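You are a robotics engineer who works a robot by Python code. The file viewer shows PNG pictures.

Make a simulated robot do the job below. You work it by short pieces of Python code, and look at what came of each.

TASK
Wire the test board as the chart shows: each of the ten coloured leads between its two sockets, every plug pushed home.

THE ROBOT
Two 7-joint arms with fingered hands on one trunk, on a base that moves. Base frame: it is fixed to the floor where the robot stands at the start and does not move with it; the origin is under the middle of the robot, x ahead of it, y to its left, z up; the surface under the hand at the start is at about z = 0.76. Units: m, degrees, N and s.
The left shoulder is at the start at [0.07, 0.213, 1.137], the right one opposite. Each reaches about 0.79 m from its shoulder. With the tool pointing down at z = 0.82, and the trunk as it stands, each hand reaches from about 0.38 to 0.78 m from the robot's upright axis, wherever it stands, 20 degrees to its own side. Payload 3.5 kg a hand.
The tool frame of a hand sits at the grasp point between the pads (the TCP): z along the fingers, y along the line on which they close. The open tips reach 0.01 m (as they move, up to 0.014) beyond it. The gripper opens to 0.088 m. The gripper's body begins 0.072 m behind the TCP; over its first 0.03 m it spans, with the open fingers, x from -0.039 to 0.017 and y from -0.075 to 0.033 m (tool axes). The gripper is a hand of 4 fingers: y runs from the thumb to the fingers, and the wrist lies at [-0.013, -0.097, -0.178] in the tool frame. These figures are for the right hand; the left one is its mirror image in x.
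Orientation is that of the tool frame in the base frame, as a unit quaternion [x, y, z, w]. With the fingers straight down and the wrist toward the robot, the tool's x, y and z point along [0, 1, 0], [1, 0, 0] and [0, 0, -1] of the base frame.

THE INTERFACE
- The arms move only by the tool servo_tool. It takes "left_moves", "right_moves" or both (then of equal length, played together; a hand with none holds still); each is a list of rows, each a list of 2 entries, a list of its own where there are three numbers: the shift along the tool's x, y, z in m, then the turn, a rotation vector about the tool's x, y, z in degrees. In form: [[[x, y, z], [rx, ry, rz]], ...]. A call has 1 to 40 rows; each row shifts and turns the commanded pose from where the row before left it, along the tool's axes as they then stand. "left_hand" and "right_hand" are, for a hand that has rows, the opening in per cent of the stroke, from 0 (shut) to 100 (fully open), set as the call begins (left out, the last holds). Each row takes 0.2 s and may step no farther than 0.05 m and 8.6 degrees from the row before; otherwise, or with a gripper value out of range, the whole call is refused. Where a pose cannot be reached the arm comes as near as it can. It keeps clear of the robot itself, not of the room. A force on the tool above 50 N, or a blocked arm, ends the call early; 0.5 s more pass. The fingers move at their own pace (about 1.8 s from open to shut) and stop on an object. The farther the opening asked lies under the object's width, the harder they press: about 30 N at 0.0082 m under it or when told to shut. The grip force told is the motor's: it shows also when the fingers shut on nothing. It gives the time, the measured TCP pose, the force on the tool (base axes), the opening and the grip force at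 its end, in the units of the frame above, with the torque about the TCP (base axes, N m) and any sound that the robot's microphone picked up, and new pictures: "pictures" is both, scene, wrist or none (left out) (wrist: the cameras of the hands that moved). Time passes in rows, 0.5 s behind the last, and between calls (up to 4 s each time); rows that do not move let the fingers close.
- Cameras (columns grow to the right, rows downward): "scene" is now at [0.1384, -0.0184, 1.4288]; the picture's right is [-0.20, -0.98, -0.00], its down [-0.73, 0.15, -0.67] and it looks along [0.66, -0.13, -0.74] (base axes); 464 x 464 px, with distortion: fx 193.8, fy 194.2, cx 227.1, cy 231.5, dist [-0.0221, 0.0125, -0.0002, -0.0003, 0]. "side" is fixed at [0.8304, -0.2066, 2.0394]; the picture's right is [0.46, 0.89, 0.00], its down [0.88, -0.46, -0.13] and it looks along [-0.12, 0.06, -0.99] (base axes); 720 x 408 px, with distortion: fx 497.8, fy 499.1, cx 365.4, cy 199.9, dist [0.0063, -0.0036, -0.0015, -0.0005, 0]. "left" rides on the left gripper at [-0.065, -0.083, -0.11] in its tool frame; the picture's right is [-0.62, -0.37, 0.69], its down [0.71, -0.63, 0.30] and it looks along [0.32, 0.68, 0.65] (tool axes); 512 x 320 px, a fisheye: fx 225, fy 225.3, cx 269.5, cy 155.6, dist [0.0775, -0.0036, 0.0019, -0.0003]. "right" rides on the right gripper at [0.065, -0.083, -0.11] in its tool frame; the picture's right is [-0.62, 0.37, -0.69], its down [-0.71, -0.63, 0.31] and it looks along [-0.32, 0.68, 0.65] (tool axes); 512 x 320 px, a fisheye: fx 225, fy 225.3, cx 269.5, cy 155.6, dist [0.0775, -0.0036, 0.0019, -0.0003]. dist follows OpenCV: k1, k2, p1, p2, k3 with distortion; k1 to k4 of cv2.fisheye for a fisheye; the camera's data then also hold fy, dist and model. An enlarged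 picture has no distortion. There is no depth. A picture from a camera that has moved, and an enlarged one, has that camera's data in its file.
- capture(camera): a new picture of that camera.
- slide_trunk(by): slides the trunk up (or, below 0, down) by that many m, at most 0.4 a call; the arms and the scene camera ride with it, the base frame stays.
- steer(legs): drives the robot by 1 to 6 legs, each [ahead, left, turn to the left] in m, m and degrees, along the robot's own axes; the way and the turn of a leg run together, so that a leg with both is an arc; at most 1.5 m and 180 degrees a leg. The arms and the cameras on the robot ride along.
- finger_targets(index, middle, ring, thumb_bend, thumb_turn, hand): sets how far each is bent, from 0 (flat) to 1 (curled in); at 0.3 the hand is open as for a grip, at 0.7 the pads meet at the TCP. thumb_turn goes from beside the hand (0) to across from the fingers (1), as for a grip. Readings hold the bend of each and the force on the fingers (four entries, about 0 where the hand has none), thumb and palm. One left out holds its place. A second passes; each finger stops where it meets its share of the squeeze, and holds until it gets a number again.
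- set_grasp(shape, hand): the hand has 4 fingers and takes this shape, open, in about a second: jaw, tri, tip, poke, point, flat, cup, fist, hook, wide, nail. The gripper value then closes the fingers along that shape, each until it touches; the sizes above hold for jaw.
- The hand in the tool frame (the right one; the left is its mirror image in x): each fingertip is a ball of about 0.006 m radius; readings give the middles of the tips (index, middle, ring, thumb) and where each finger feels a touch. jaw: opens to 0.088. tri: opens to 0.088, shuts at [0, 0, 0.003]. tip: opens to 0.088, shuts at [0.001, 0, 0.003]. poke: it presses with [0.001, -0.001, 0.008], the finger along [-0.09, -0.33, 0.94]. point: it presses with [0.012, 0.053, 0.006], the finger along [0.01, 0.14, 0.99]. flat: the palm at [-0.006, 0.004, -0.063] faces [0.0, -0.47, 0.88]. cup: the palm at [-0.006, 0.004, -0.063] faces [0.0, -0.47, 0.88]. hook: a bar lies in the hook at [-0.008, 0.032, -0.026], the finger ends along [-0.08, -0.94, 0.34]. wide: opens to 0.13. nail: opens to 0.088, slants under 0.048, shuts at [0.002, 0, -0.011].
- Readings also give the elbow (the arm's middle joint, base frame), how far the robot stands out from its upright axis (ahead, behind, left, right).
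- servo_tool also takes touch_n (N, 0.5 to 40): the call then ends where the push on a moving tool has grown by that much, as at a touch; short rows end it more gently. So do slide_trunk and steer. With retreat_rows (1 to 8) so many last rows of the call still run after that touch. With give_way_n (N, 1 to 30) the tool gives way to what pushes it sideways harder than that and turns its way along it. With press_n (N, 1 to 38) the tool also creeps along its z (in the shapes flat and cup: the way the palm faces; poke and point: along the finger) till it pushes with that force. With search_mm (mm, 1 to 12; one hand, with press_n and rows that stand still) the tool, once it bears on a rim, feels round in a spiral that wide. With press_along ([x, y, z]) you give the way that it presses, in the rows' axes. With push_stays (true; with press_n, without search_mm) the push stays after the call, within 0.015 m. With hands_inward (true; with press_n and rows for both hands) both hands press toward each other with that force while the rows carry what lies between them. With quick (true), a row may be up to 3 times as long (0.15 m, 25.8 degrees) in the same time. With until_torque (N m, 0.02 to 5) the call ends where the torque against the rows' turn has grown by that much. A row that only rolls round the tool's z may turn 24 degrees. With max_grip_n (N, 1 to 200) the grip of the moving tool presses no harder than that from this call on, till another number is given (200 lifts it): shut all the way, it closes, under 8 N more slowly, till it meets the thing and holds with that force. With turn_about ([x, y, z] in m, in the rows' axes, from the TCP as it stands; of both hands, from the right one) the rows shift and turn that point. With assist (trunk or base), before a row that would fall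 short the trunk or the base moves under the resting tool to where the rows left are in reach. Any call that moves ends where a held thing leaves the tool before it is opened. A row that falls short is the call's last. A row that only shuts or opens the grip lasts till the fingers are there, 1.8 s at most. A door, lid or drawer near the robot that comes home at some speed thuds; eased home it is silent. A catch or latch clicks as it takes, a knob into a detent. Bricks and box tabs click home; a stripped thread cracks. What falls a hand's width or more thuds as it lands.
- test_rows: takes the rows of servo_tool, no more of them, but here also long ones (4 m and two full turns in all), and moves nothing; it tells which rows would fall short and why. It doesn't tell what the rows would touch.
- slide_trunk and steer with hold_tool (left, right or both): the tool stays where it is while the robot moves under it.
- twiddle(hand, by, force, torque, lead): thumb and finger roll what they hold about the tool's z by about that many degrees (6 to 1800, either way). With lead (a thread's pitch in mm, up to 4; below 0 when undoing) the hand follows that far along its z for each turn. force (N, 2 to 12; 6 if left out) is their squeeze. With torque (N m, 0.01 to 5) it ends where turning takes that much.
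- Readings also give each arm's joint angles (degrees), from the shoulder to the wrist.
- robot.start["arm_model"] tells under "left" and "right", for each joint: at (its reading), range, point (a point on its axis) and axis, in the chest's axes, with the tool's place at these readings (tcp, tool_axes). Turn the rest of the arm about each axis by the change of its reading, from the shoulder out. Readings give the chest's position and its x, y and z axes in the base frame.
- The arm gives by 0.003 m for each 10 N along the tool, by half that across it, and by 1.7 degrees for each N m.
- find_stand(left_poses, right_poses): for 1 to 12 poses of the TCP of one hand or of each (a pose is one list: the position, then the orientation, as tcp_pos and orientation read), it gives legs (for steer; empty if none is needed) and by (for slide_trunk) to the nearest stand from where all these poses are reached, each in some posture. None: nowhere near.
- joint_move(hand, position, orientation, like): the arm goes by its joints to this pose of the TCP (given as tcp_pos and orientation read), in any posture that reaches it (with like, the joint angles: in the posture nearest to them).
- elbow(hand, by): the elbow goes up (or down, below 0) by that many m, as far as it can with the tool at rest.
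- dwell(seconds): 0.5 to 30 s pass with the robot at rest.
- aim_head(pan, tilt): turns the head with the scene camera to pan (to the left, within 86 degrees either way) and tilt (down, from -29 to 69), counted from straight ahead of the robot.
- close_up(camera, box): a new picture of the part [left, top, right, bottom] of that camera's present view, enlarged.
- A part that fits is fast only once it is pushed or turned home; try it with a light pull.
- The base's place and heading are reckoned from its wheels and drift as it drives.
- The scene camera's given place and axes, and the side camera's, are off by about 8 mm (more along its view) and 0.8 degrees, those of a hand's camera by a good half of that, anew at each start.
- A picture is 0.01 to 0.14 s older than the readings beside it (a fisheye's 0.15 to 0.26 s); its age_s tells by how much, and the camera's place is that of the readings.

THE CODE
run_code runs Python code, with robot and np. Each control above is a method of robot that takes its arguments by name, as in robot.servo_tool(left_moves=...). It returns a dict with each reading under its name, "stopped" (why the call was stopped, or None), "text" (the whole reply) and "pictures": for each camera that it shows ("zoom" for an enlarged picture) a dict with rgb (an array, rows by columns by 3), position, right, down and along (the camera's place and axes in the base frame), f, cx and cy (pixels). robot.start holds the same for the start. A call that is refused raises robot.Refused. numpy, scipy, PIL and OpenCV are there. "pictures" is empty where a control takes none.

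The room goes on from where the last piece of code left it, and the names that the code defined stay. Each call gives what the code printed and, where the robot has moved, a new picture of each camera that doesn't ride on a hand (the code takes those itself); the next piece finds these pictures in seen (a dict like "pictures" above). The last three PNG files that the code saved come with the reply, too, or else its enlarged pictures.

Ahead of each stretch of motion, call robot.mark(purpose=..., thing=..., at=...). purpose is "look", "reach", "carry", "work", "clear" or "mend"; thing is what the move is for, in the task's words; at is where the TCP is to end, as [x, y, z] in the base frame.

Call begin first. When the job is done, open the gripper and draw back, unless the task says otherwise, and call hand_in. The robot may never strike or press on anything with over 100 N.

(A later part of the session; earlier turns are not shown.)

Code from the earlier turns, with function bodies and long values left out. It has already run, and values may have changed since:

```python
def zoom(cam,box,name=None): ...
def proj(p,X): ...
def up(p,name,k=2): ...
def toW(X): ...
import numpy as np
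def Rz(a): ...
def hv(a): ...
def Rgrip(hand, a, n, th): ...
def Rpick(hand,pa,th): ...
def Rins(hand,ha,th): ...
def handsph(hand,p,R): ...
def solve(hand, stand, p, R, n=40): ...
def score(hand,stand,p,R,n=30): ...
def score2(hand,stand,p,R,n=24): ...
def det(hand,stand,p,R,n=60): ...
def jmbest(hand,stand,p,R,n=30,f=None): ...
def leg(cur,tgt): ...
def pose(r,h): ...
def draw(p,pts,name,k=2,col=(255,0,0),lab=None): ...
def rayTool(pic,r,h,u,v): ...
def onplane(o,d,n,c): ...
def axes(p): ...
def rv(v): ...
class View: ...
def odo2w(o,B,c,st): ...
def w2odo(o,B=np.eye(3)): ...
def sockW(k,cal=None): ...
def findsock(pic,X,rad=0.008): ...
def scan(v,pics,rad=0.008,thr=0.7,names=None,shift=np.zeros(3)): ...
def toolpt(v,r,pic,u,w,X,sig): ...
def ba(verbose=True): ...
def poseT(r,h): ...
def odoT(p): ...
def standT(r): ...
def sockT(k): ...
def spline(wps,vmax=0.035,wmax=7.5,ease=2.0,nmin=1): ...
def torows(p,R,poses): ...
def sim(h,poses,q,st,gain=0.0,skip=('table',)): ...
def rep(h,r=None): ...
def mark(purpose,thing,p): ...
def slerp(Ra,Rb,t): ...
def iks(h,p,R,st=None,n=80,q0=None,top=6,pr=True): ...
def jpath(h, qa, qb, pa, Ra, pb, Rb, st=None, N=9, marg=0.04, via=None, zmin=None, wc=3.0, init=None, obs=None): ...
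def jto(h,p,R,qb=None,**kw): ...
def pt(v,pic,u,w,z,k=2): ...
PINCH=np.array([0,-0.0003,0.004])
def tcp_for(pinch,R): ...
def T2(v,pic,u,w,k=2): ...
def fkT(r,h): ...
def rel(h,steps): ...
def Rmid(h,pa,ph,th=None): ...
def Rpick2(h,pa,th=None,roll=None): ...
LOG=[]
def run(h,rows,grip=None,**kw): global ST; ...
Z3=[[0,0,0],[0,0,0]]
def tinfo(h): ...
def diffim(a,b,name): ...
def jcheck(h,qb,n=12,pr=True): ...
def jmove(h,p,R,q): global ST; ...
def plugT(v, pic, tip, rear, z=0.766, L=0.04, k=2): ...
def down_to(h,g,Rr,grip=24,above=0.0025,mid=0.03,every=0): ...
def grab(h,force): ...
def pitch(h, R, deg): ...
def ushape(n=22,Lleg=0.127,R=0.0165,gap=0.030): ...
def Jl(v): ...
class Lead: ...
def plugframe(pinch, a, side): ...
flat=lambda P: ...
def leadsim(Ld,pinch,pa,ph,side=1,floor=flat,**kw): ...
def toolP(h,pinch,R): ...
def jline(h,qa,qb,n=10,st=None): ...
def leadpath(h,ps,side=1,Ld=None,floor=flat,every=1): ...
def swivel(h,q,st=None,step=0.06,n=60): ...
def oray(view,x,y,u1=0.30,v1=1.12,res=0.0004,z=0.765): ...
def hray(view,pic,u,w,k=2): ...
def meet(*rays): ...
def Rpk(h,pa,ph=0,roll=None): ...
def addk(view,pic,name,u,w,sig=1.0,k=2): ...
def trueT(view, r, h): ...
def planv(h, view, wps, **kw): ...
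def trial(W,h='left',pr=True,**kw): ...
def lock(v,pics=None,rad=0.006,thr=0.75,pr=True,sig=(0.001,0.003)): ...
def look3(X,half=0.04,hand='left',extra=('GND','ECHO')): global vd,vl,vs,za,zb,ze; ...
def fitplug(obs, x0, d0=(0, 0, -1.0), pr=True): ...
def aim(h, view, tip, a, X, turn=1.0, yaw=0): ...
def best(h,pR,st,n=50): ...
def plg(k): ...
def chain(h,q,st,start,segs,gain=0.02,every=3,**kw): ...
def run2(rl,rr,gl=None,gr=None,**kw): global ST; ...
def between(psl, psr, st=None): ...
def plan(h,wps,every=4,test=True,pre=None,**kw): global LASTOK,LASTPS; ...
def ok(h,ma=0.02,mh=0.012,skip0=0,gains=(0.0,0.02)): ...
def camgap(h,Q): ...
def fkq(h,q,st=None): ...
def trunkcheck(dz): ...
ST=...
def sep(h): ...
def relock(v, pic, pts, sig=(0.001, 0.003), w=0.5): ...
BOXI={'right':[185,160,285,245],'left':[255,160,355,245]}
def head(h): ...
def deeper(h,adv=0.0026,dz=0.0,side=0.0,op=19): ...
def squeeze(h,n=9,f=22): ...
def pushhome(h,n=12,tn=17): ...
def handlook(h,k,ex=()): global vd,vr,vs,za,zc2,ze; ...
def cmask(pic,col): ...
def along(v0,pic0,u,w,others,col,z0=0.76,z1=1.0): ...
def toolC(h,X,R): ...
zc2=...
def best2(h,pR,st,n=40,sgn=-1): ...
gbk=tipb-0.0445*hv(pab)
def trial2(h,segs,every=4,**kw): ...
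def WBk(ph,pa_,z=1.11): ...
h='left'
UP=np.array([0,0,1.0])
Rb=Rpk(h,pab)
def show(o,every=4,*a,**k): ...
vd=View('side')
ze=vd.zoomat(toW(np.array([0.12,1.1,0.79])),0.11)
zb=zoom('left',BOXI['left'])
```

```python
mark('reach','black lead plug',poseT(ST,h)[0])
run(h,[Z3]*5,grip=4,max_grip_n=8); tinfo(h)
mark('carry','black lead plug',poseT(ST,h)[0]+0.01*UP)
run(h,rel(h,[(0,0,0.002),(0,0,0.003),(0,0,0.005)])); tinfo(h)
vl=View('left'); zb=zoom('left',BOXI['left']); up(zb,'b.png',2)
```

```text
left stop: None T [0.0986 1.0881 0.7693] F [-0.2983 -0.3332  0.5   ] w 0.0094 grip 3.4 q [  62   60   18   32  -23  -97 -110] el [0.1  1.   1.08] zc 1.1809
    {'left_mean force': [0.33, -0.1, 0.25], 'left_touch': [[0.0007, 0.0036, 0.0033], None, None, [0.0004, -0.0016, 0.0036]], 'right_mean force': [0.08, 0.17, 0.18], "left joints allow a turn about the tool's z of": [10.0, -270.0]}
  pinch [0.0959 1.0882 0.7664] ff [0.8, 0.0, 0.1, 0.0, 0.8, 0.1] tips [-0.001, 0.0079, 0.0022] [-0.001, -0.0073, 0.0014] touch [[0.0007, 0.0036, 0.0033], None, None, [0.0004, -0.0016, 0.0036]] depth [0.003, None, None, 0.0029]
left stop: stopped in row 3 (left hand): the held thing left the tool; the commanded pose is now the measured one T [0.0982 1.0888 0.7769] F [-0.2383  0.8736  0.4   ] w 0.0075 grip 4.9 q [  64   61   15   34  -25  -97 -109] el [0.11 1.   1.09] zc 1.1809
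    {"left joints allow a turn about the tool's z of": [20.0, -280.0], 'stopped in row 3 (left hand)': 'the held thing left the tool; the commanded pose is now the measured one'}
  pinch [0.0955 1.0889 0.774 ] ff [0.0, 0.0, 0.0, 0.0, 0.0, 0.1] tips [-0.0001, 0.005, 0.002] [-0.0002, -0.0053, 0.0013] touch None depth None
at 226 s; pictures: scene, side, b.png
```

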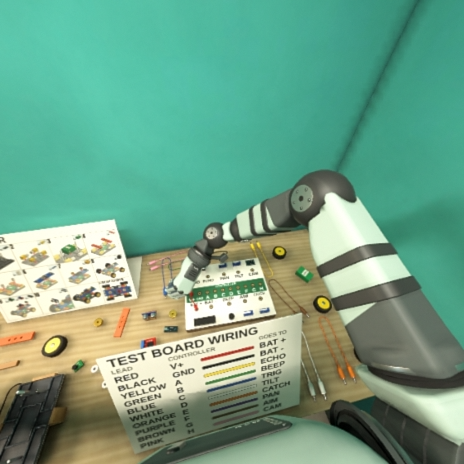

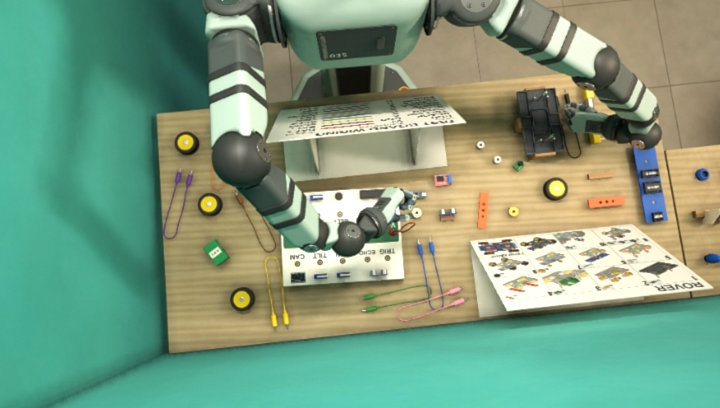

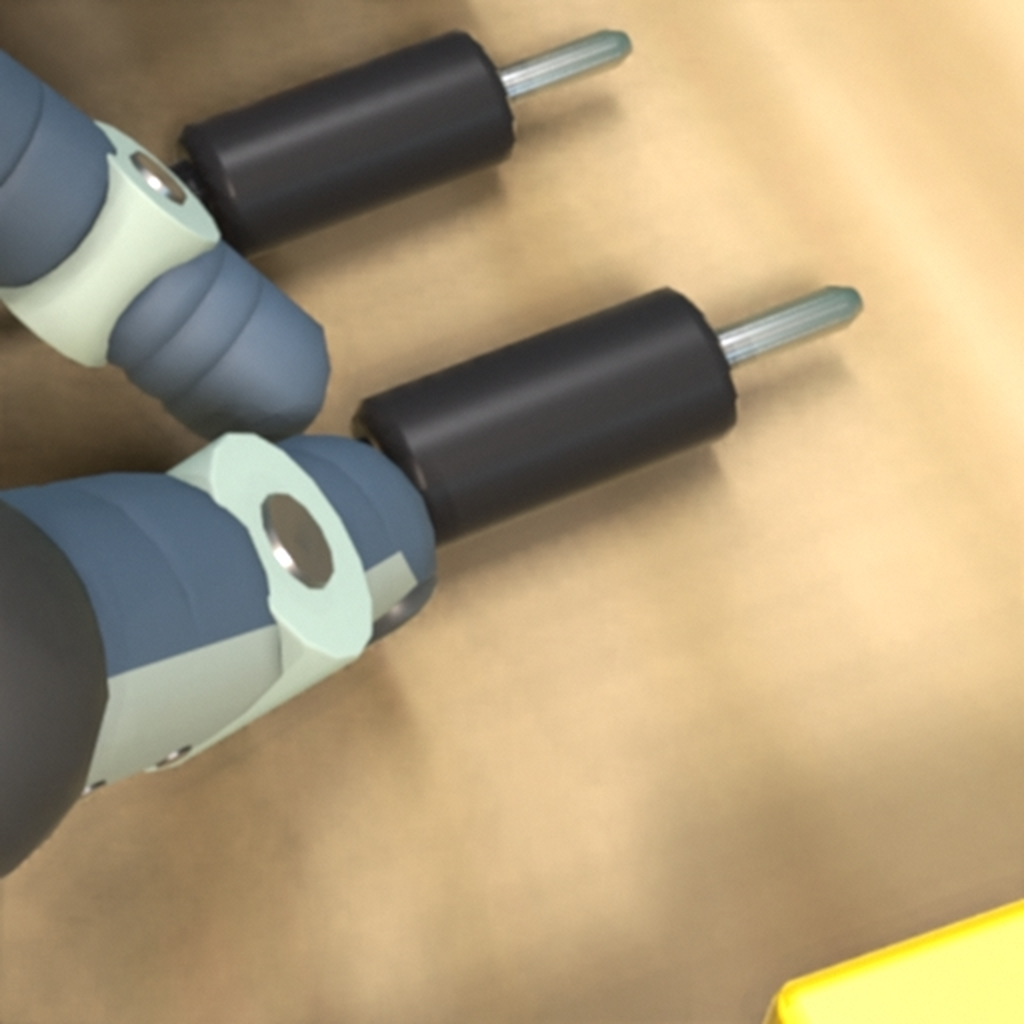

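```python
p,R=poseT(ST,h)
Xh,rh=handsph(h,p,R)[:2] if True else None
Xh=np.array(Xh); low=np.argsort(Xh[:,2]-rh)[:5]
for i in low: print(np.round(R.T@(Xh[i]-p),4),round(float(np.atleast_1d(rh)[i]),4),'low %.4f'%(Xh[i,2]-rh[i]-p[2]))
mark('mend','black lead plug',np.array([0.099,1.089,0.767]))
run(h,[Z3]*2+rel(h,[(0.0005,0.0003,-0.002)]*3),grip=24); tinfo(h)
run(h,[Z3]*7,press_n=2.5,press_along=list(poseT(ST,h)[1].T@(-UP))); tinfo(h)
vl=View('left'); zb=zoom('left',BOXI['left']); up(zb,'b.png',2)
```

```text
[ 0.022  0.004 -0.028] 0.007 low -0.0018
[ 0.022  0.024 -0.036] 0.009 low 0.0016
[-0.001  0.022 -0.012] 0.007 low 0.0019
[ 0.008  0.008 -0.021] 0.007 low 0.0026
[ 0.    -0.026 -0.018] 0.008 low 0.0058
left stop: None T [0.0994 1.0913 0.7698] F [0.5017 0.0911 0.7   ] w 0.0199 grip 0.1 q [  61   60   18   31  -22  -98 -111] el [0.1  0.99 1.08] zc 1.1809
    {"left joints allow a turn about the tool's z of": [10.0, -270.0]}
  pinch [0.0966 1.0914 0.7669] ff [0.0, 0.0, 0.0, 0.1, 0.0, 0.0] tips [0.0, 0.0155, 0.0036] [-0.0003, -0.0178, 0.003] touch None depth None
left stop: None T [0.0995 1.0893 0.7712] F [-0.614  -0.3507  3.    ] w 0.0223 grip 0.1 q [  61   60   18   31  -22  -98 -111] el [0.11 1.   1.08] zc 1.1809
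    {'left_mean force': [-0.04, -0.11, 2.49], 'left_touch': [[0.0038, 0.0166, 0.0094], None, None, None], 'right_mean force': [0.09, -0.09, -0.19], "left joints allow a turn about the tool's z of": [10.0, -270.0]}
  pinch [0.0967 1.0894 0.7683] ff [2.9, 0.0, 0.0, 0.0, 0.1, 0.0] tips [0.0, 0.0155, 0.0036] [-0.0002, -0.019, 0.0019] touch [[0.0038, 0.0166, 0.0094], None, None, None] depth [0.0099, None, None, None]
at 230 s; pictures: scene, side, b.png
```

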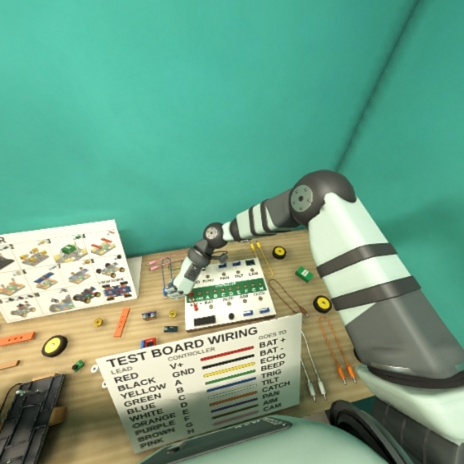

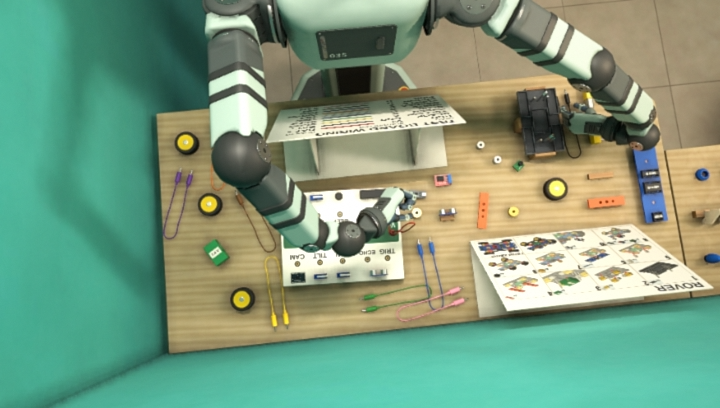

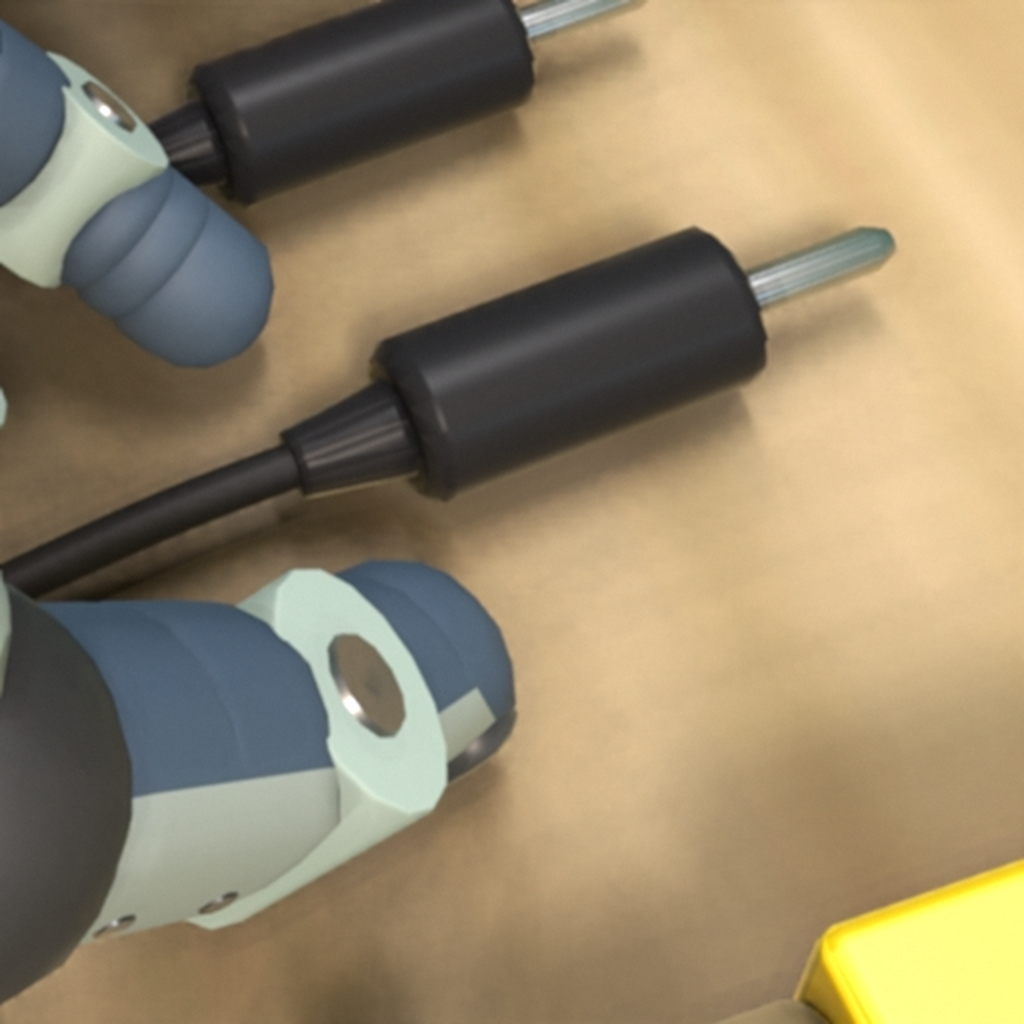

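```python
tipT=pt(vl,zb,893,243,0.7668); rearT=pt(vl,zb,412,425,0.7668); faceT=pt(vl,zb,745,293,0.7668)
print(tipT,faceT,rearT,np.linalg.norm(tipT-rearT))
a=(tipT-rearT)/np.linalg.norm(tipT-rearT); print(np.degrees(np.arctan2(a[1],a[0])))
g=tipT-a*0.029; print(g, poseT(ST,h)[0], toolC(h,g,Rb)[0])
```

```text
[0.0529 1.0864 0.7668] [0.0649 1.087  0.7668] [0.0913 1.0897 0.7668] 0.03858397168898386
-175.08651565978363
[0.0818 1.0889 0.7668] [0.0995 1.0893 0.7712] [0.0838 1.0887 0.7683]
at 230 s; pictures: none, as the robot has not moved
```

```python
p,R=poseT(ST,h)
tg=np.array([0.0838,1.0887-0.0005,0.7712])
d=tg-p
mark('reach','black lead plug',tg)
run(h,rel(h,[(0,0,0.0025),(d[0]*0.3,d[1]*0.3,0.001),(d[0]*0.4,d[1]*0.4,0),(d[0]*0.3,d[1]*0.3,-0.001),(0,0,-0.001)]),grip=23)
run(h,rel(h,[(0,0,-0.0015)]*4),touch_n=2.5); tinfo(h)
run(h,rel(h,[(0,0,-0.0007)])+[Z3]*4,grip=12,max_grip_n=5); tinfo(h)
vl=View('left'); zb=zoom('left',BOXI['left']); up(zb,'b.png',2)
```

```text
left stop: None T [0.084  1.0887 0.7697] F [ 0.3526 -0.0755  1.2   ] w 0.0208 grip 0.1 q [  64   62   13   36  -27  -94 -108] el [0.1  1.   1.09] zc 1.1809
    {'left_touch': [[0.0043, 0.0169, 0.009], None, None, None], "left joints allow a turn about the tool's z of": [30.0, -290.0]}
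left stop: stopped in row 3 (left hand): the force on the tool changed by as much as was asked; the commanded pose now lies on the row's line, as far along as the tool got T [0.0838 1.0892 0.7699] F [ 0.5017  0.0911 -0.4   ] w 0.0209 grip 0.0 q [  64   62   14   36  -27  -94 -109] el [0.1  1.   1.09] zc 1.1809
    {"left joints allow a turn about the tool's z of": [20.0, -290.0], 'stopped in row 3 (left hand)': "the force on the tool changed by as much as was asked; the commanded pose now lies on the row's line, as far along as the tool got"}
  pinch [0.081  1.0893 0.767 ] ff [0.0, 0.0, 0.0, 0.0, 0.0, 0.0] tips [0.0, 0.0155, 0.0036] [0.0001, -0.0171, 0.0029] touch None depth None
left stop: None T [0.0848 1.0899 0.7698] F [0.5211 0.3139 1.8   ] w 0.0123 grip 3.4 q [  63   62   14   35  -26  -95 -109] el [0.1  1.   1.09] zc 1.1809
    {'left_mean force': [-0.2, -0.12, 1.84], 'left_touch': [[-0.0001, 0.0067, 0.0035], None, None, [0.0002, -0.0072, 0.0053]], 'right_mean force': [0.09, -0.22, -0.19], "left joints allow a turn about the tool's z of": [20.0, -280.0]}
  pinch [0.082  1.0901 0.7669] ff [2.2, 0.0, 0.0, 0.0, 3.3, 0.0] tips [-0.0013, 0.0116, 0.0031] [-0.0004, -0.0095, 0.002] touch [[-0.0001, 0.0067, 0.0035], None, None, [0.0002, -0.0072, 0.0053]] depth [0.0027, None, None, 0.0038]
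at 234 s; pictures: scene, side, b.png
```

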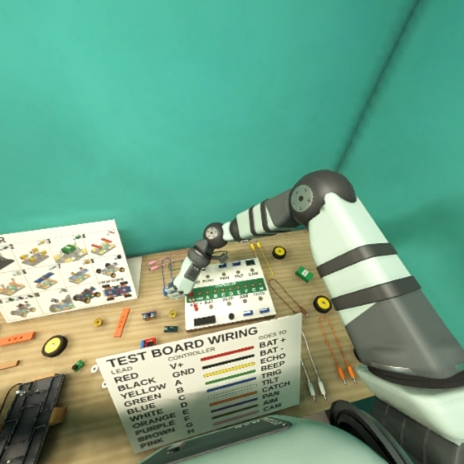

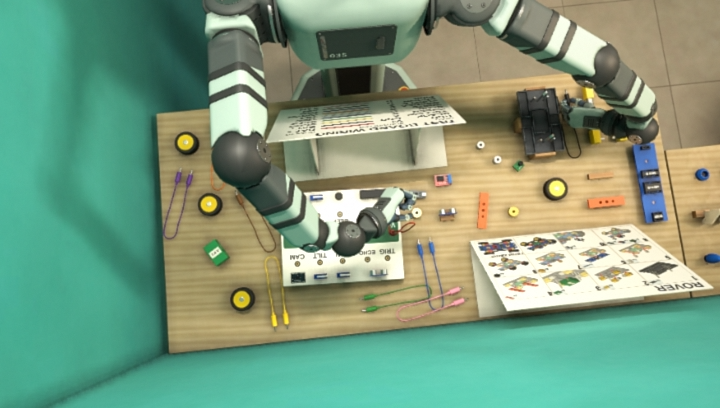

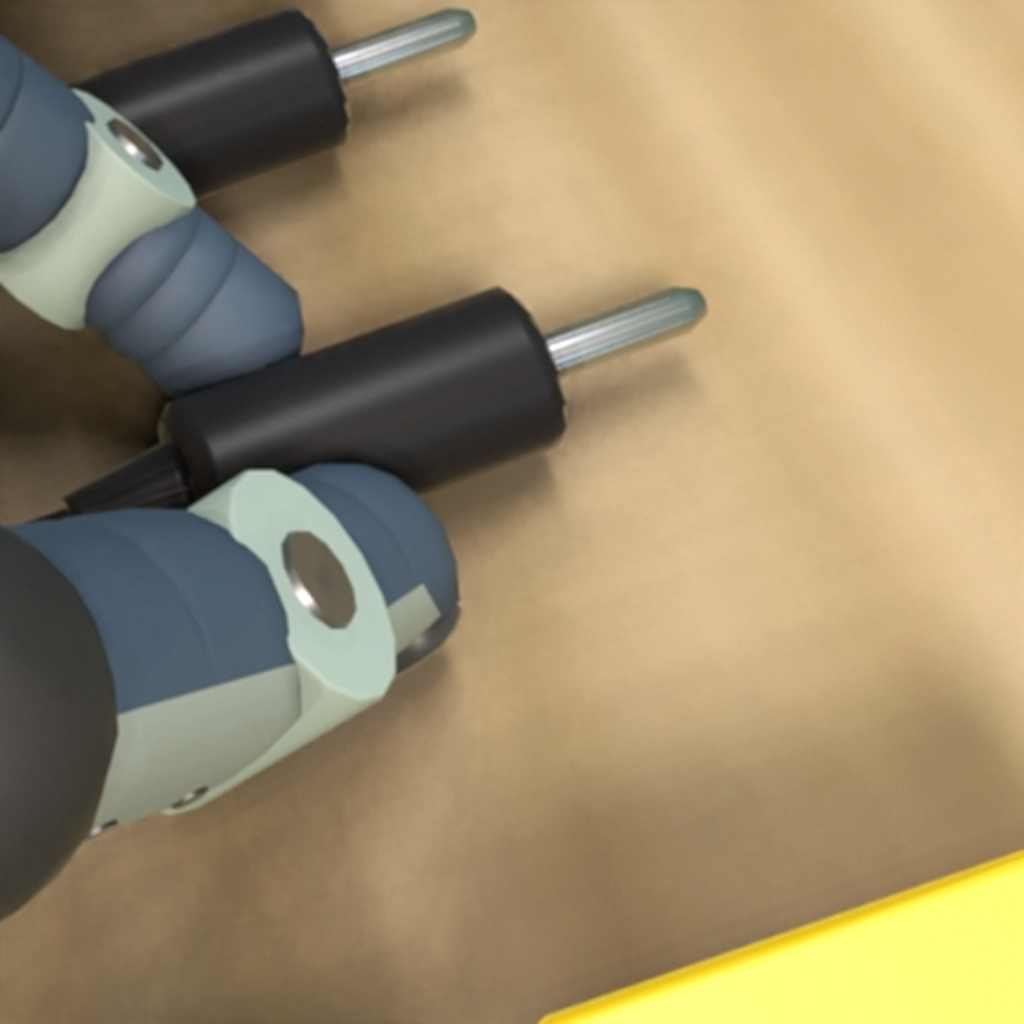

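```python
gbk=poseT(ST,'left')[0]+poseT(ST,'left')[1]@PINCH
def WB2(z=1.2,ha=(312,300,297),end=(0.365,0.545,1.15)):
    W=WBk((5,15,25,40,70),(183,180,175,155))[:4]
    W+=[toolP('left',(0.31,0.94,1.14),Rpk('left',155,70)),toolP('left',(0.345,0.78,z-0.01),Rins('left',ha[0],47)),toolP('left',(0.36,0.63,z),Rins('left',ha[1],47)),toolP('left',end,Rins('left',ha[2],47))]
    return W
rowsL=plan('left',WB2(),vmax=0.028,wmax=7.5,every=3); psl=LASTPS; print(ok('left',0.02,0.004))
WR=[toolC('right',(0.342,0.60,0.965),Rins('right',74,47)),toolC('right',(0.338,0.50,0.97),Rins('right',72,47)),toolC('right',(0.34,0.44,0.945),Rins('right',70,47))]
rowsR=plan('right',WR,vmax=0.03,every=3); psr=LASTPS; print(ok('right'))
between(psl,psr)
```

```text
gain 0.0 arm 0.081 motors @0 hand 0.007 motors @0 maxerr 0.000 end q [ 143    9    6   92  -73  -45 -110]
   0 [0.085 1.09  0.776] q [  64   62   14   35  -23  -96 -112] e 0.000 arm 0.081 motors hand 0.007 motors self 0.17
   3 [0.095 1.096 0.845] q [ 100   65  -20   52  -43  -90 -100] e 0.000 arm 0.162 chart hand 0.044 chassis self 0.18
   6 [0.128 1.1   0.915] q [126  61 -39  60 -46 -91 -99] e 0.000 arm 0.170 chart hand 0.084 chassis self 0.18
   9 [0.156 1.1   0.989] q [ 144   55  -46   65  -41  -96 -103] e 0.000 arm 0.173 chart hand 0.138 chassis self 0.17
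   12 [0.192 1.098 1.057] q [ 155   51  -44   64  -30 -101 -111] e 0.000 arm 0.173 chart hand 0.198 chassis self 0.16
   15 [0.241 1.072 1.104] q [ 161   47  -36   67  -20 -101 -117] e 0.000 arm 0.173 chart hand 0.239 chassis self 0.16
   18 [0.276 1.028 1.126] q [ 168   46  -34   74  -33  -93 -110] e 0.000 arm 0.173 chart hand 0.262 chassis self 0.15
   21 [0.297 0.977 1.136] q [167  46 -35  78 -68 -85 -92] e 0.000 arm 0.173 chart hand 0.255 chart self 0.16
   24 [0.314 0.919 1.15 ] q [165  41 -34  85 -76 -75 -98] e 0.000 arm 0.173 chart hand 0.228 chart self 0.14
   27 [0.329 0.861 1.172] q [ 166   42  -26   89  -73  -74 -104] e 0.000 arm 0.173 chart hand 0.216 chart self 0.14
   30 [0.341 0.795 1.191] q [ 163   42  -13   93  -69  -72 -110] e 0.000 arm 0.173 chart hand 0.215 chart self 0.14
   33 [0.35  0.719 1.199] q [ 158   39    2   96  -59  -70 -114] e 0.000 arm 0.173 chart hand 0.222 chart self 0.13
   36 [0.358 0.64  1.203] q [ 151   34   17   96  -50  -66 -116] e 0.000 arm 0.173 chart hand 0.222 wallB self 0.12
   39 [0.362 0.568 1.171] q [ 144   27   24   97  -43  -58 -123] e 0.000 arm 0.173 chart hand 0.208 chart self 0.10
   41 [0.363 0.547 1.153] q [ 141   25   27   98  -39  -55 -126] e 0.000 arm 0.173 chart hand 0.196 chart self 0.09
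gain 0.02 arm 0.081 motors @0 hand 0.007 motors @0 maxerr 0.000 end q [ 141   25   27   98  -39  -55 -126]
42 rows: every row is in reach
True
gain 0.0 arm 0.136 chart @0 hand 0.080 gus @8 maxerr 0.000 end q [ 120   19    3   98  -51  -49 -156]
   0 [0.343 0.621 0.946] q [ 112    1   24   86  -43  -41 -143] e 0.000 arm 0.136 chart hand 0.102 gus self 0.05
   3 [0.339 0.55  0.971] q [ 119   11   19   96  -43  -44 -148] e 0.000 arm 0.152 chart hand 0.109 chart self 0.07
   6 [0.338 0.464 0.962] q [ 122   18    7   99  -48  -49 -154] e 0.000 arm 0.158 chart hand 0.083 gus self 0.09
   8 [0.339 0.439 0.947] q [ 120   18    2   97  -52  -49 -155] e 0.000 arm 0.155 chart hand 0.080 gus self 0.09
gain 0.02 arm 0.136 chart @0 hand 0.080 gus @8 maxerr 0.000 end q [ 120   18    2   97  -52  -49 -155]
9 rows: every row is in reach
True
arms apart 0.168 @41
at 234 s; pictures: scene, side
```

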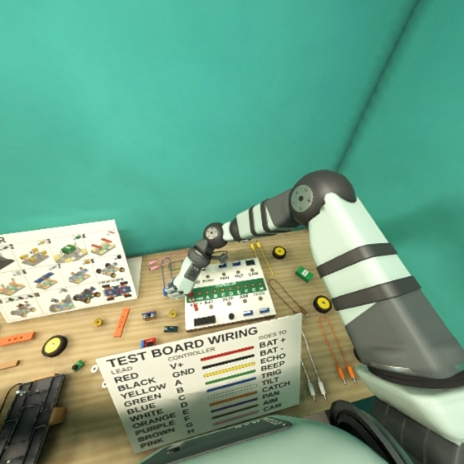

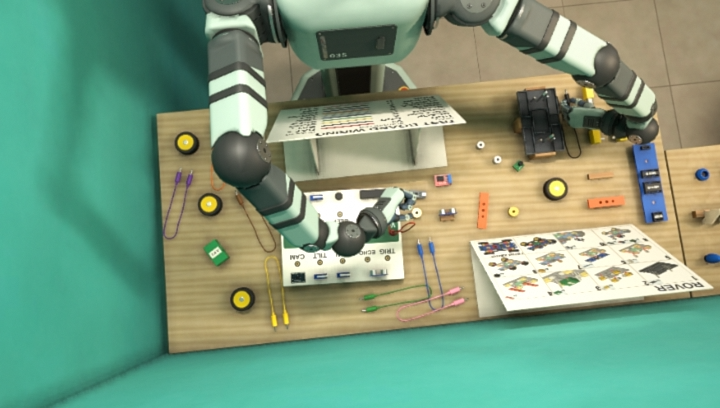

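```python
h='left'
mark('carry','black lead',(0.363,0.547,1.153))
run(h,rel(h,[(0,0,0.002),(0.0003,0,0.003),(0.0005,0,0.004)])); tinfo(h)
if not ST['stopped']:
    run(h,[Z3]*6,grip=0,max_grip_n=11); tinfo(h)
vl=View('left'); zb=zoom('left',BOXI['left']); up(zb,'b.png',2)
```

```text
left stop: None T [0.0841 1.0899 0.7785] F [-0.3332  0.2983 -1.2   ] w 0.0124 grip 2.6 q [  67   63   10   38  -29  -94 -106] el [0.1  1.01 1.1 ] zc 1.1809
    {'left_touch': [[0.0, 0.0061, 0.003], None, None, [-0.0008, -0.005, 0.0027]], "left joints allow a turn about the tool's z of": [110.0, -310.0]}
  pinch [0.0813 1.09   0.7756] ff [2.1, 0.0, 0.0, 0.0, 2.1, 0.1] tips [-0.0013, 0.0116, 0.0031] [-0.0004, -0.0095, 0.002] touch [[0.0, 0.0061, 0.003], None, None, [-0.0008, -0.005, 0.0027]] depth [0.0024, None, None, 0.0013]
left stop: None T [0.084  1.0898 0.7784] F [-0.926   0.7089 -0.2   ] w 0.0103 grip 5.1 q [  67   63   10   38  -29  -94 -106] el [0.1  1.01 1.1 ] zc 1.1809
    {'left_mean force': [-0.06, 0.04, -0.08], 'left_touch': [[0.0, 0.0063, 0.0025], None, None, [-0.0002, -0.0042, 0.003]], 'right_mean force': [-0.16, -0.01, 0.08], "left joints allow a turn about the tool's z of": [110.0, -310.0]}
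  pinch [0.0812 1.09   0.7755] ff [4.0, 0.0, 0.0, 0.1, 3.9, 0.0] tips [-0.0012, 0.0098, 0.0032] [-0.0001, -0.0103, 0.0022] touch [[0.0, 0.0063, 0.0025], None, None, [-0.0002, -0.0042, 0.003]] depth [0.002, None, None, 0.0019]
at 236 s; pictures: scene, side, b.png
```

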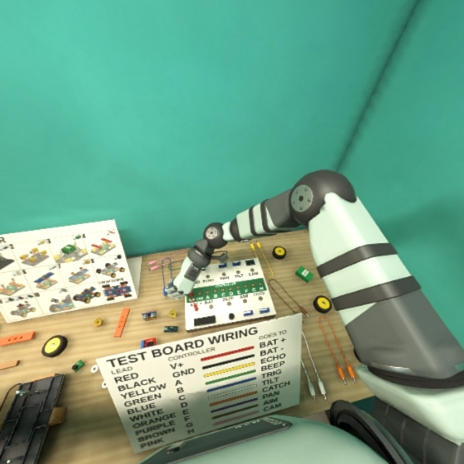

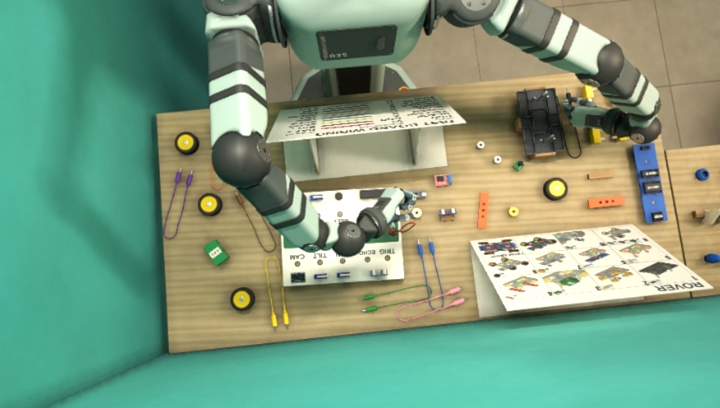

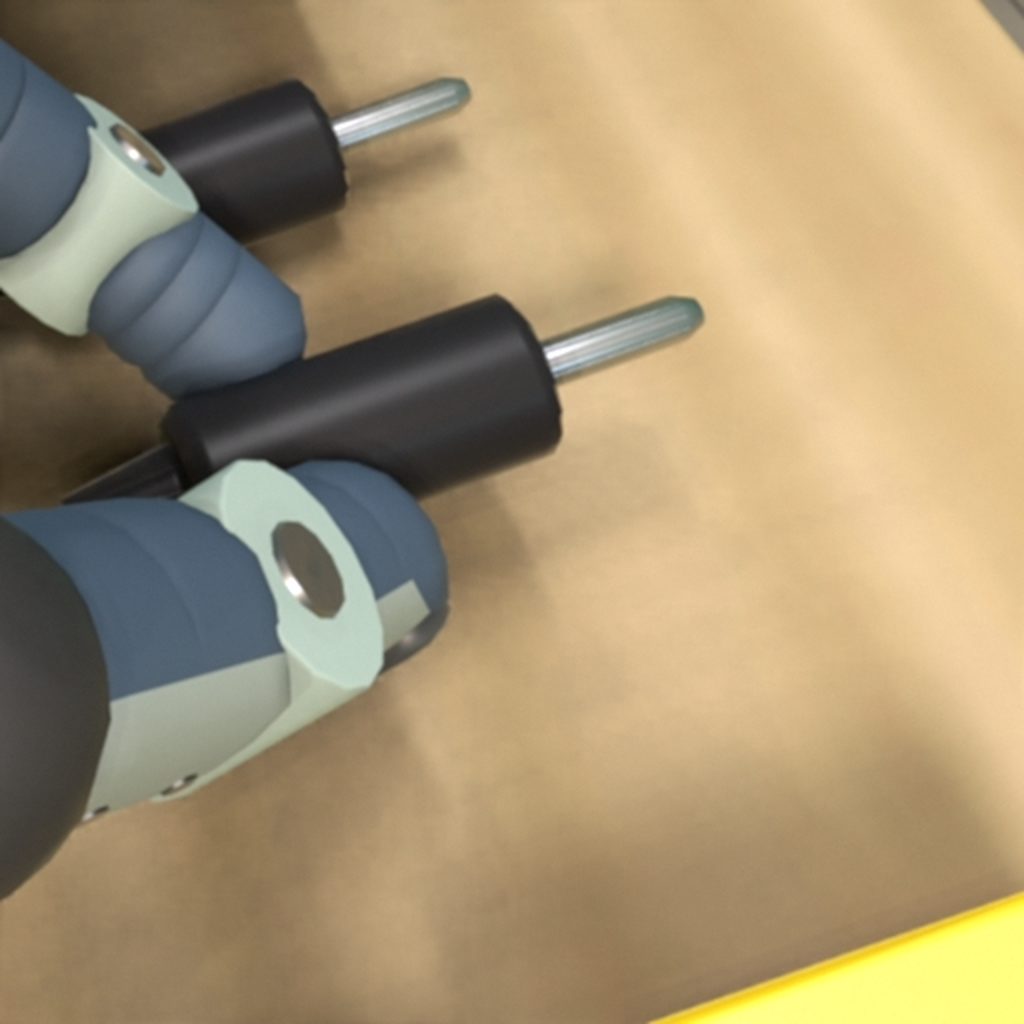

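```python
W=WB2(); 
rowsL=plan('left',W,vmax=0.030,wmax=7.9,every=0); psl=LASTPS; o1=ok('left',0.02,0.004)
rowsR=plan('right',WR,vmax=0.02,every=0); psr=LASTPS; o2=ok('right')
print(len(rowsL),len(rowsR))
if o1 and o2:
    mark('carry','black lead',W[-1][0])
    run2(rowsL,rowsR,None,30); tinfo('left')
    vr=View('right'); up(vr.full,'a.png',2)
    vd=View('side'); ze=vd.zoomat(toW(np.array([0.37,0.54,0.9])),0.12); up(ze,'c.png',2)
    vl=View('left'); zb=zoom('left',BOXI['left']); up(zb,'b.png',1)
```

```text
gain 0.0 arm 0.091 motors @0 hand 0.013 motors @0 maxerr 0.000 end q [ 143    9    6   92  -73  -45 -110]
gain 0.02 arm 0.091 motors @0 hand 0.013 motors @0 maxerr 0.000 end q [ 141   24   26   97  -40  -55 -126]
39 rows: every row is in reach
gain 0.0 arm 0.135 chart @0 hand 0.080 gus @12 maxerr 0.000 end q [ 120   19    3   98  -51  -49 -156]
gain 0.02 arm 0.135 chart @0 hand 0.080 gus @12 maxerr 0.000 end q [ 120   18    2   97  -53  -49 -155]
13 rows: every row is in reach
39 13
left stop: None T [0.3626 0.5454 1.1534] F [ 0.1279 -0.5947 -0.9   ] w 0.01 grip 4.6 q [ 144   13   11   95  -65  -47 -114] el [0.18 0.81 1.4 ] zc 1.1818
    {'left_touch': [[-0.0007, 0.006, 0.0045], None, None, [-0.0002, -0.0044, 0.0027]], "left joints allow a turn about the tool's z of": [70.0, -130.0], "right joints allow a turn about the tool's z of": [170.0, -30.0]}
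right stop: None T [0.3383 0.4375 0.9483] F [-0.1878 -0.6121  0.7   ] w 0.025 grip 0.2 q [ 122   19    2   99  -52  -49 -156] el [0.23 0.23 1.3 ] zc 1.1818
    {'left_touch': [[-0.0007, 0.006, 0.0045], None, None, [-0.0002, -0.0044, 0.0027]], "left joints allow a turn about the tool's z of": [70.0, -130.0], "right joints allow a turn about the tool's z of": [170.0, -30.0]}
  pinch [0.3642 0.5429 1.1507] ff [3.7, 0.0, 0.1, 0.1, 3.7, 0.0] tips [-0.0012, 0.0098, 0.0032] [-0.0007, -0.0091, 0.003] touch [[-0.0007, 0.006, 0.0045], None, None, [-0.0002, -0.0044, 0.0027]] depth [0.0035, None, None, 0.002]
at 248 s; pictures: scene, side, a.png, c.png, b.png
```

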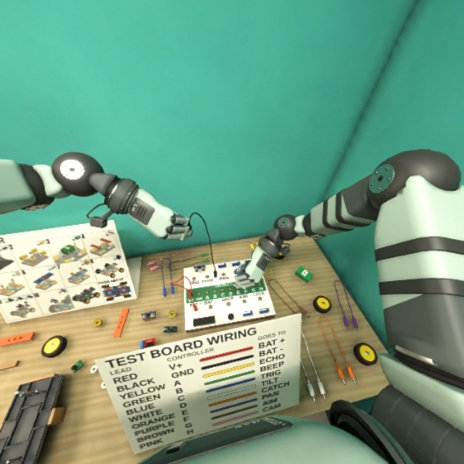

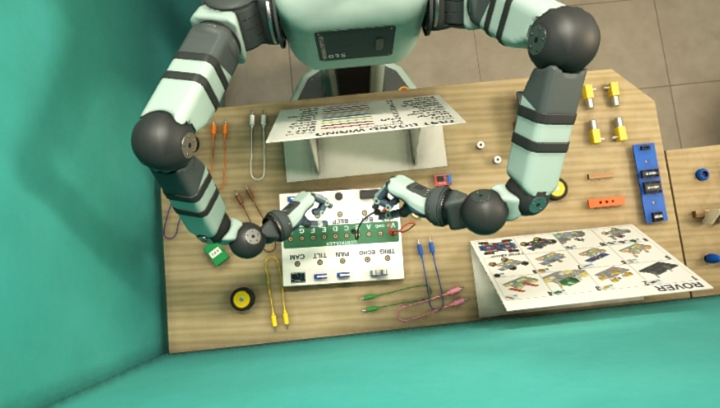

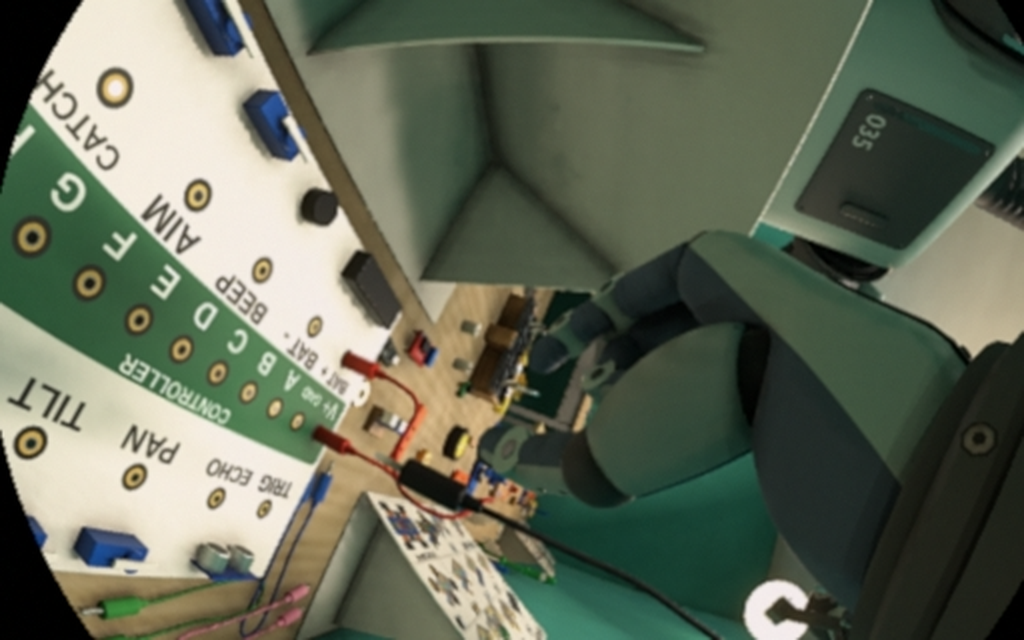

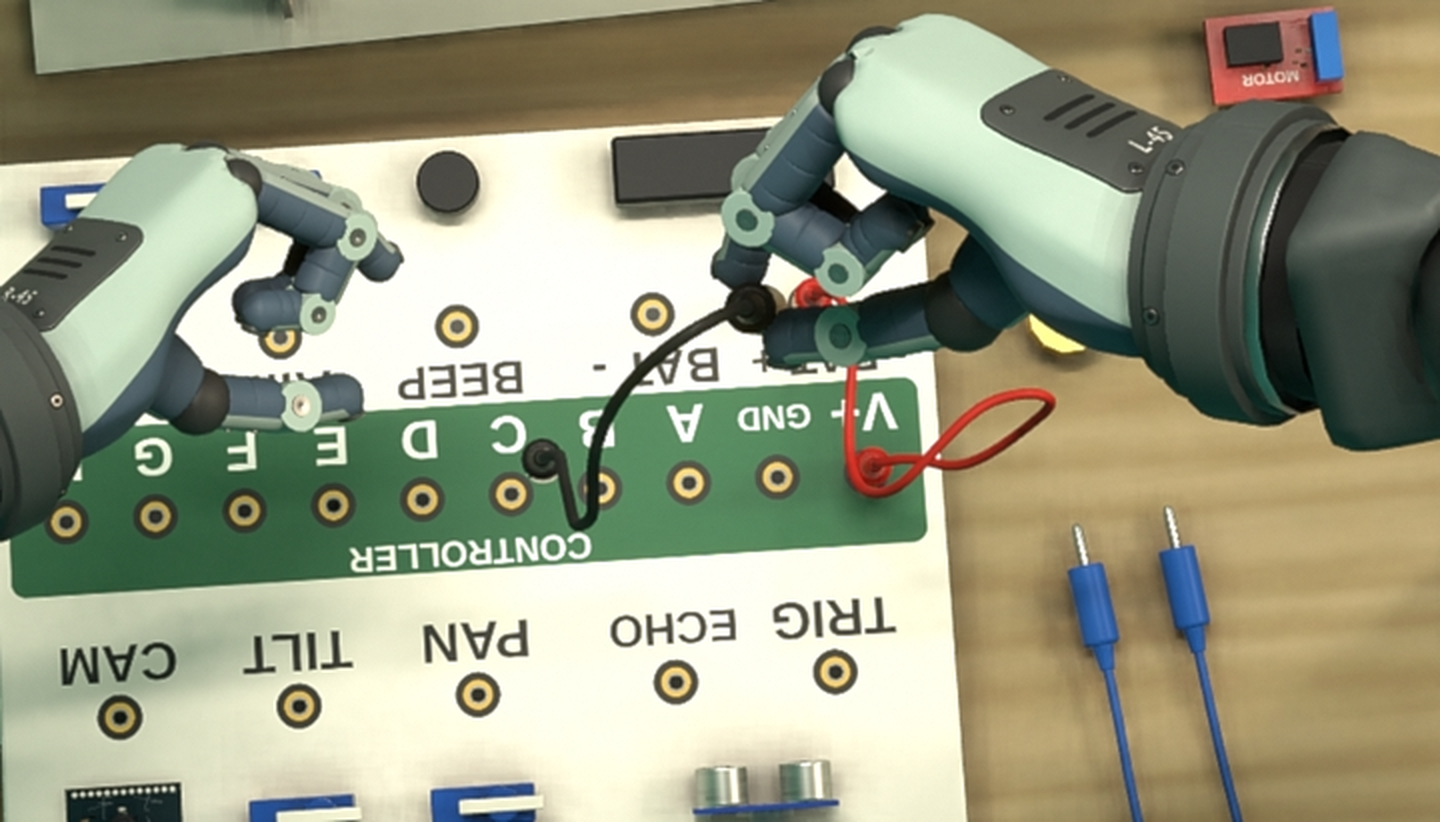

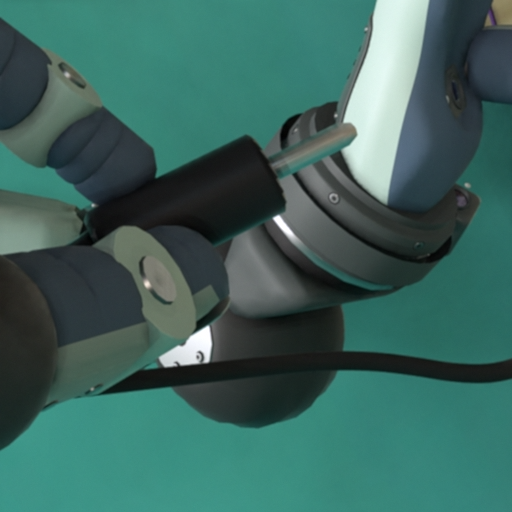

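```python
def twinlook(h,X,socks=('B','BEEP','PAN','E','ECHO','TILT'),half=0.04,sh=0.07):
    global vr,vd,zc2,ze
    vr=View(h)
    f=vr.fix(vr.full)
    for k in socks:
        px=proj(f,sockW(k)); px=np.ravel(px)
        if 15<px[0]<497 and 15<px[1]<305: vr.zoomat(sockW(k),0.025)
    zc2=vr.zoomat(toW(np.array(X)),half); lock(vr)
    vd=View('side'); vd.zoomat(toW(np.array([0.38,0.46,0.8])),0.13); ze=vd.zoomat(toW(np.array(X)),sh); lock(vd)
    up(zc2,'b.png',2); up(ze,'c.png',2)
twinlook('right',(0.395,0.485,0.925))
```

```text
right locked on ['A', 'B', 'C', 'BEEP', 'D', 'E', 'TRIG', 'ECHO', 'PAN', 'TILT'] err mm 0.11 d [1.8 0.7 1.7] [ 0.05 -0.01 -0.04]
side locked on ['A', 'C', 'D', 'E', 'F', 'H', 'BAT-', 'BEEP', 'TRIG', 'TILT', 'CAM', 'GND', 'G', 'AIM', 'ECHO', 'PAN'] err mm 0.15 d [0.1 0.  0.6] [0.   0.   0.03]
at 248 s; pictures: b.png, c.png
```

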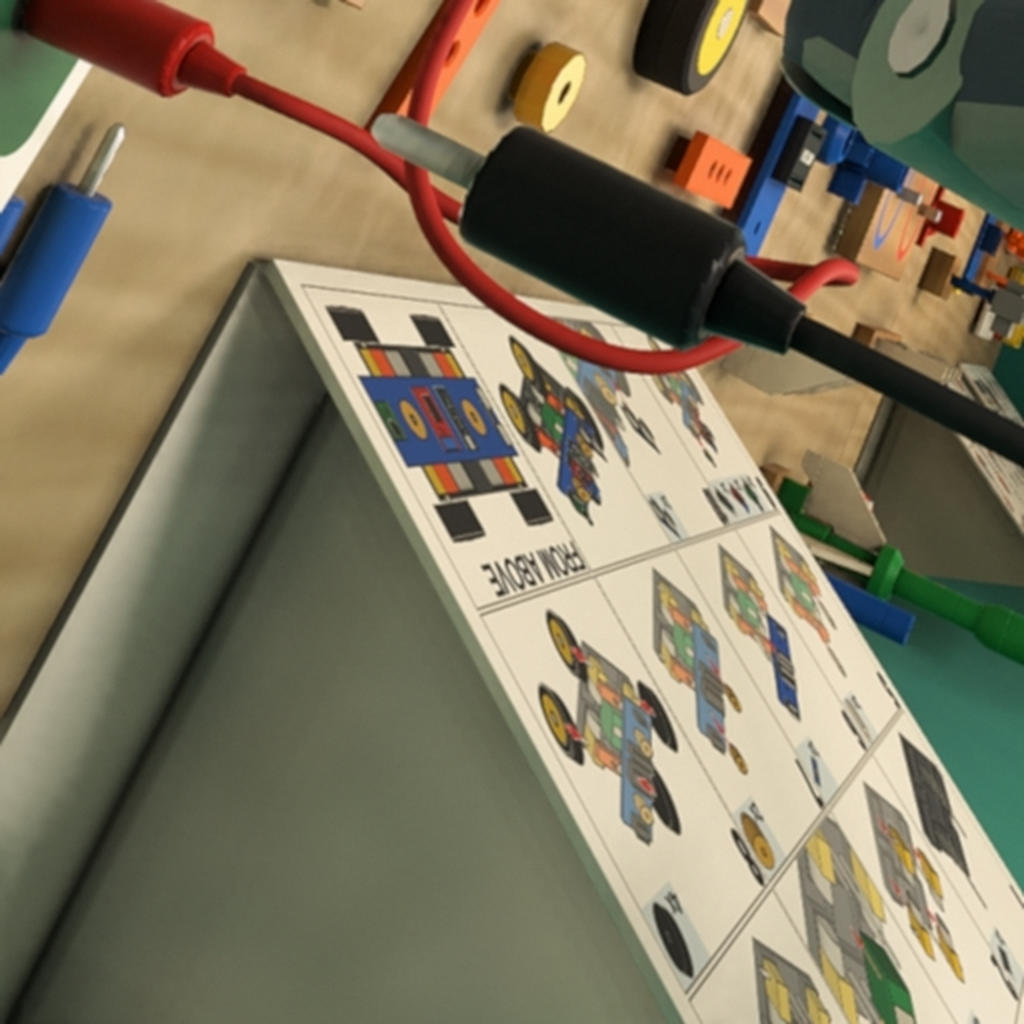

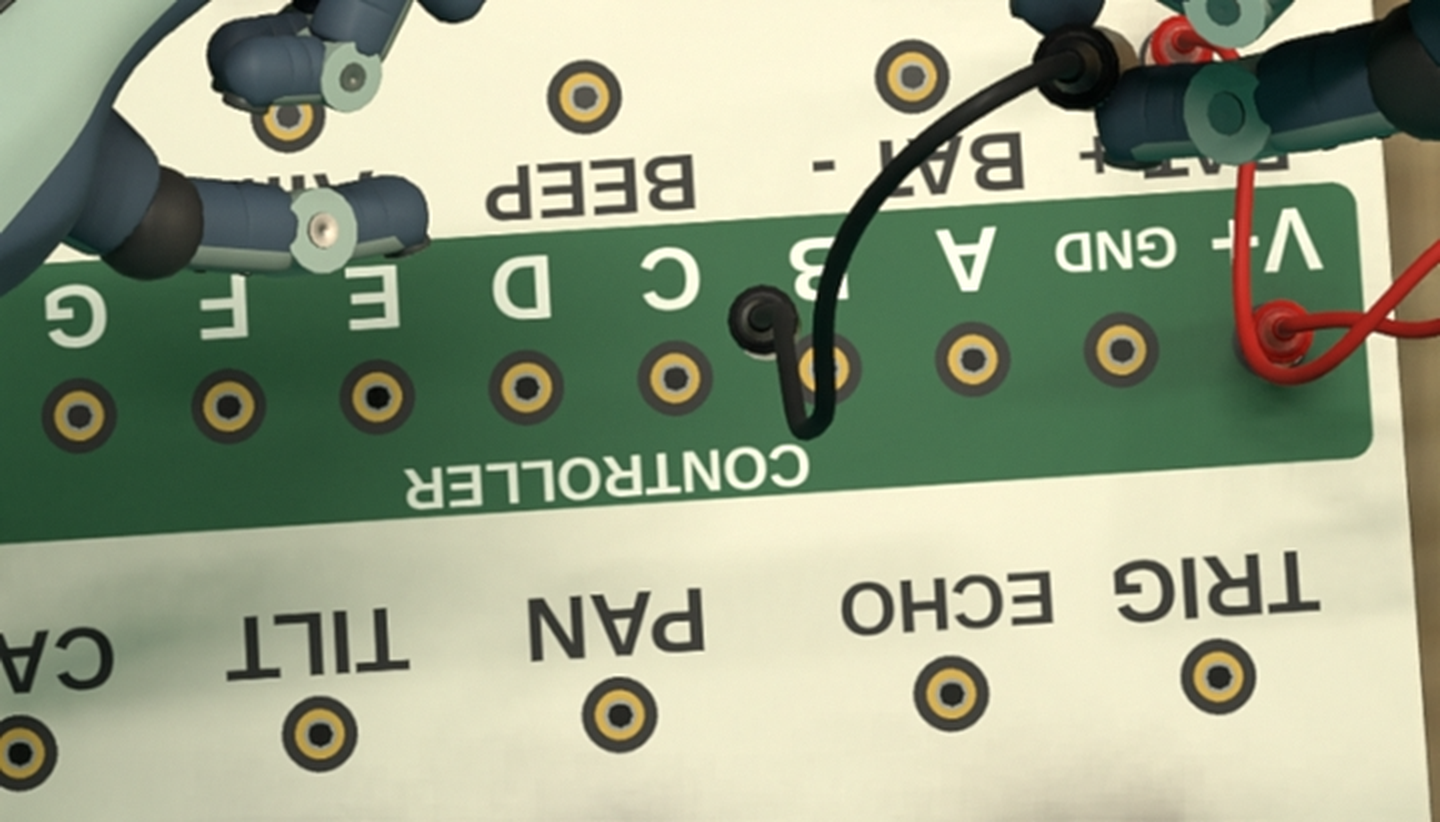

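```python
res=fitplug([(vr,zc2,'tip',374,126),(vr,zc2,'face',497,180),(vr,zc2,'rear',718,290),(vr,zc2,'boot',797,327),(vd,ze,'rear',763,319)],(0.38,0.49,0.90))
print(res)
print(trueT(vr,ST,'right')[0]-poseT(ST,'right')[0])
```

```text
plug tip [0.379  0.4904 0.8936] dir [-0.019 -0.055 -0.998] tilt 3.3 heading -109 max res mm 0.24
(array([0.379 , 0.4904, 0.8936]), array([-0.0195, -0.055 , -0.9983]))
[0.0015 0.0013 0.0019]
at 248 s; pictures: none, as the robot has not moved
```

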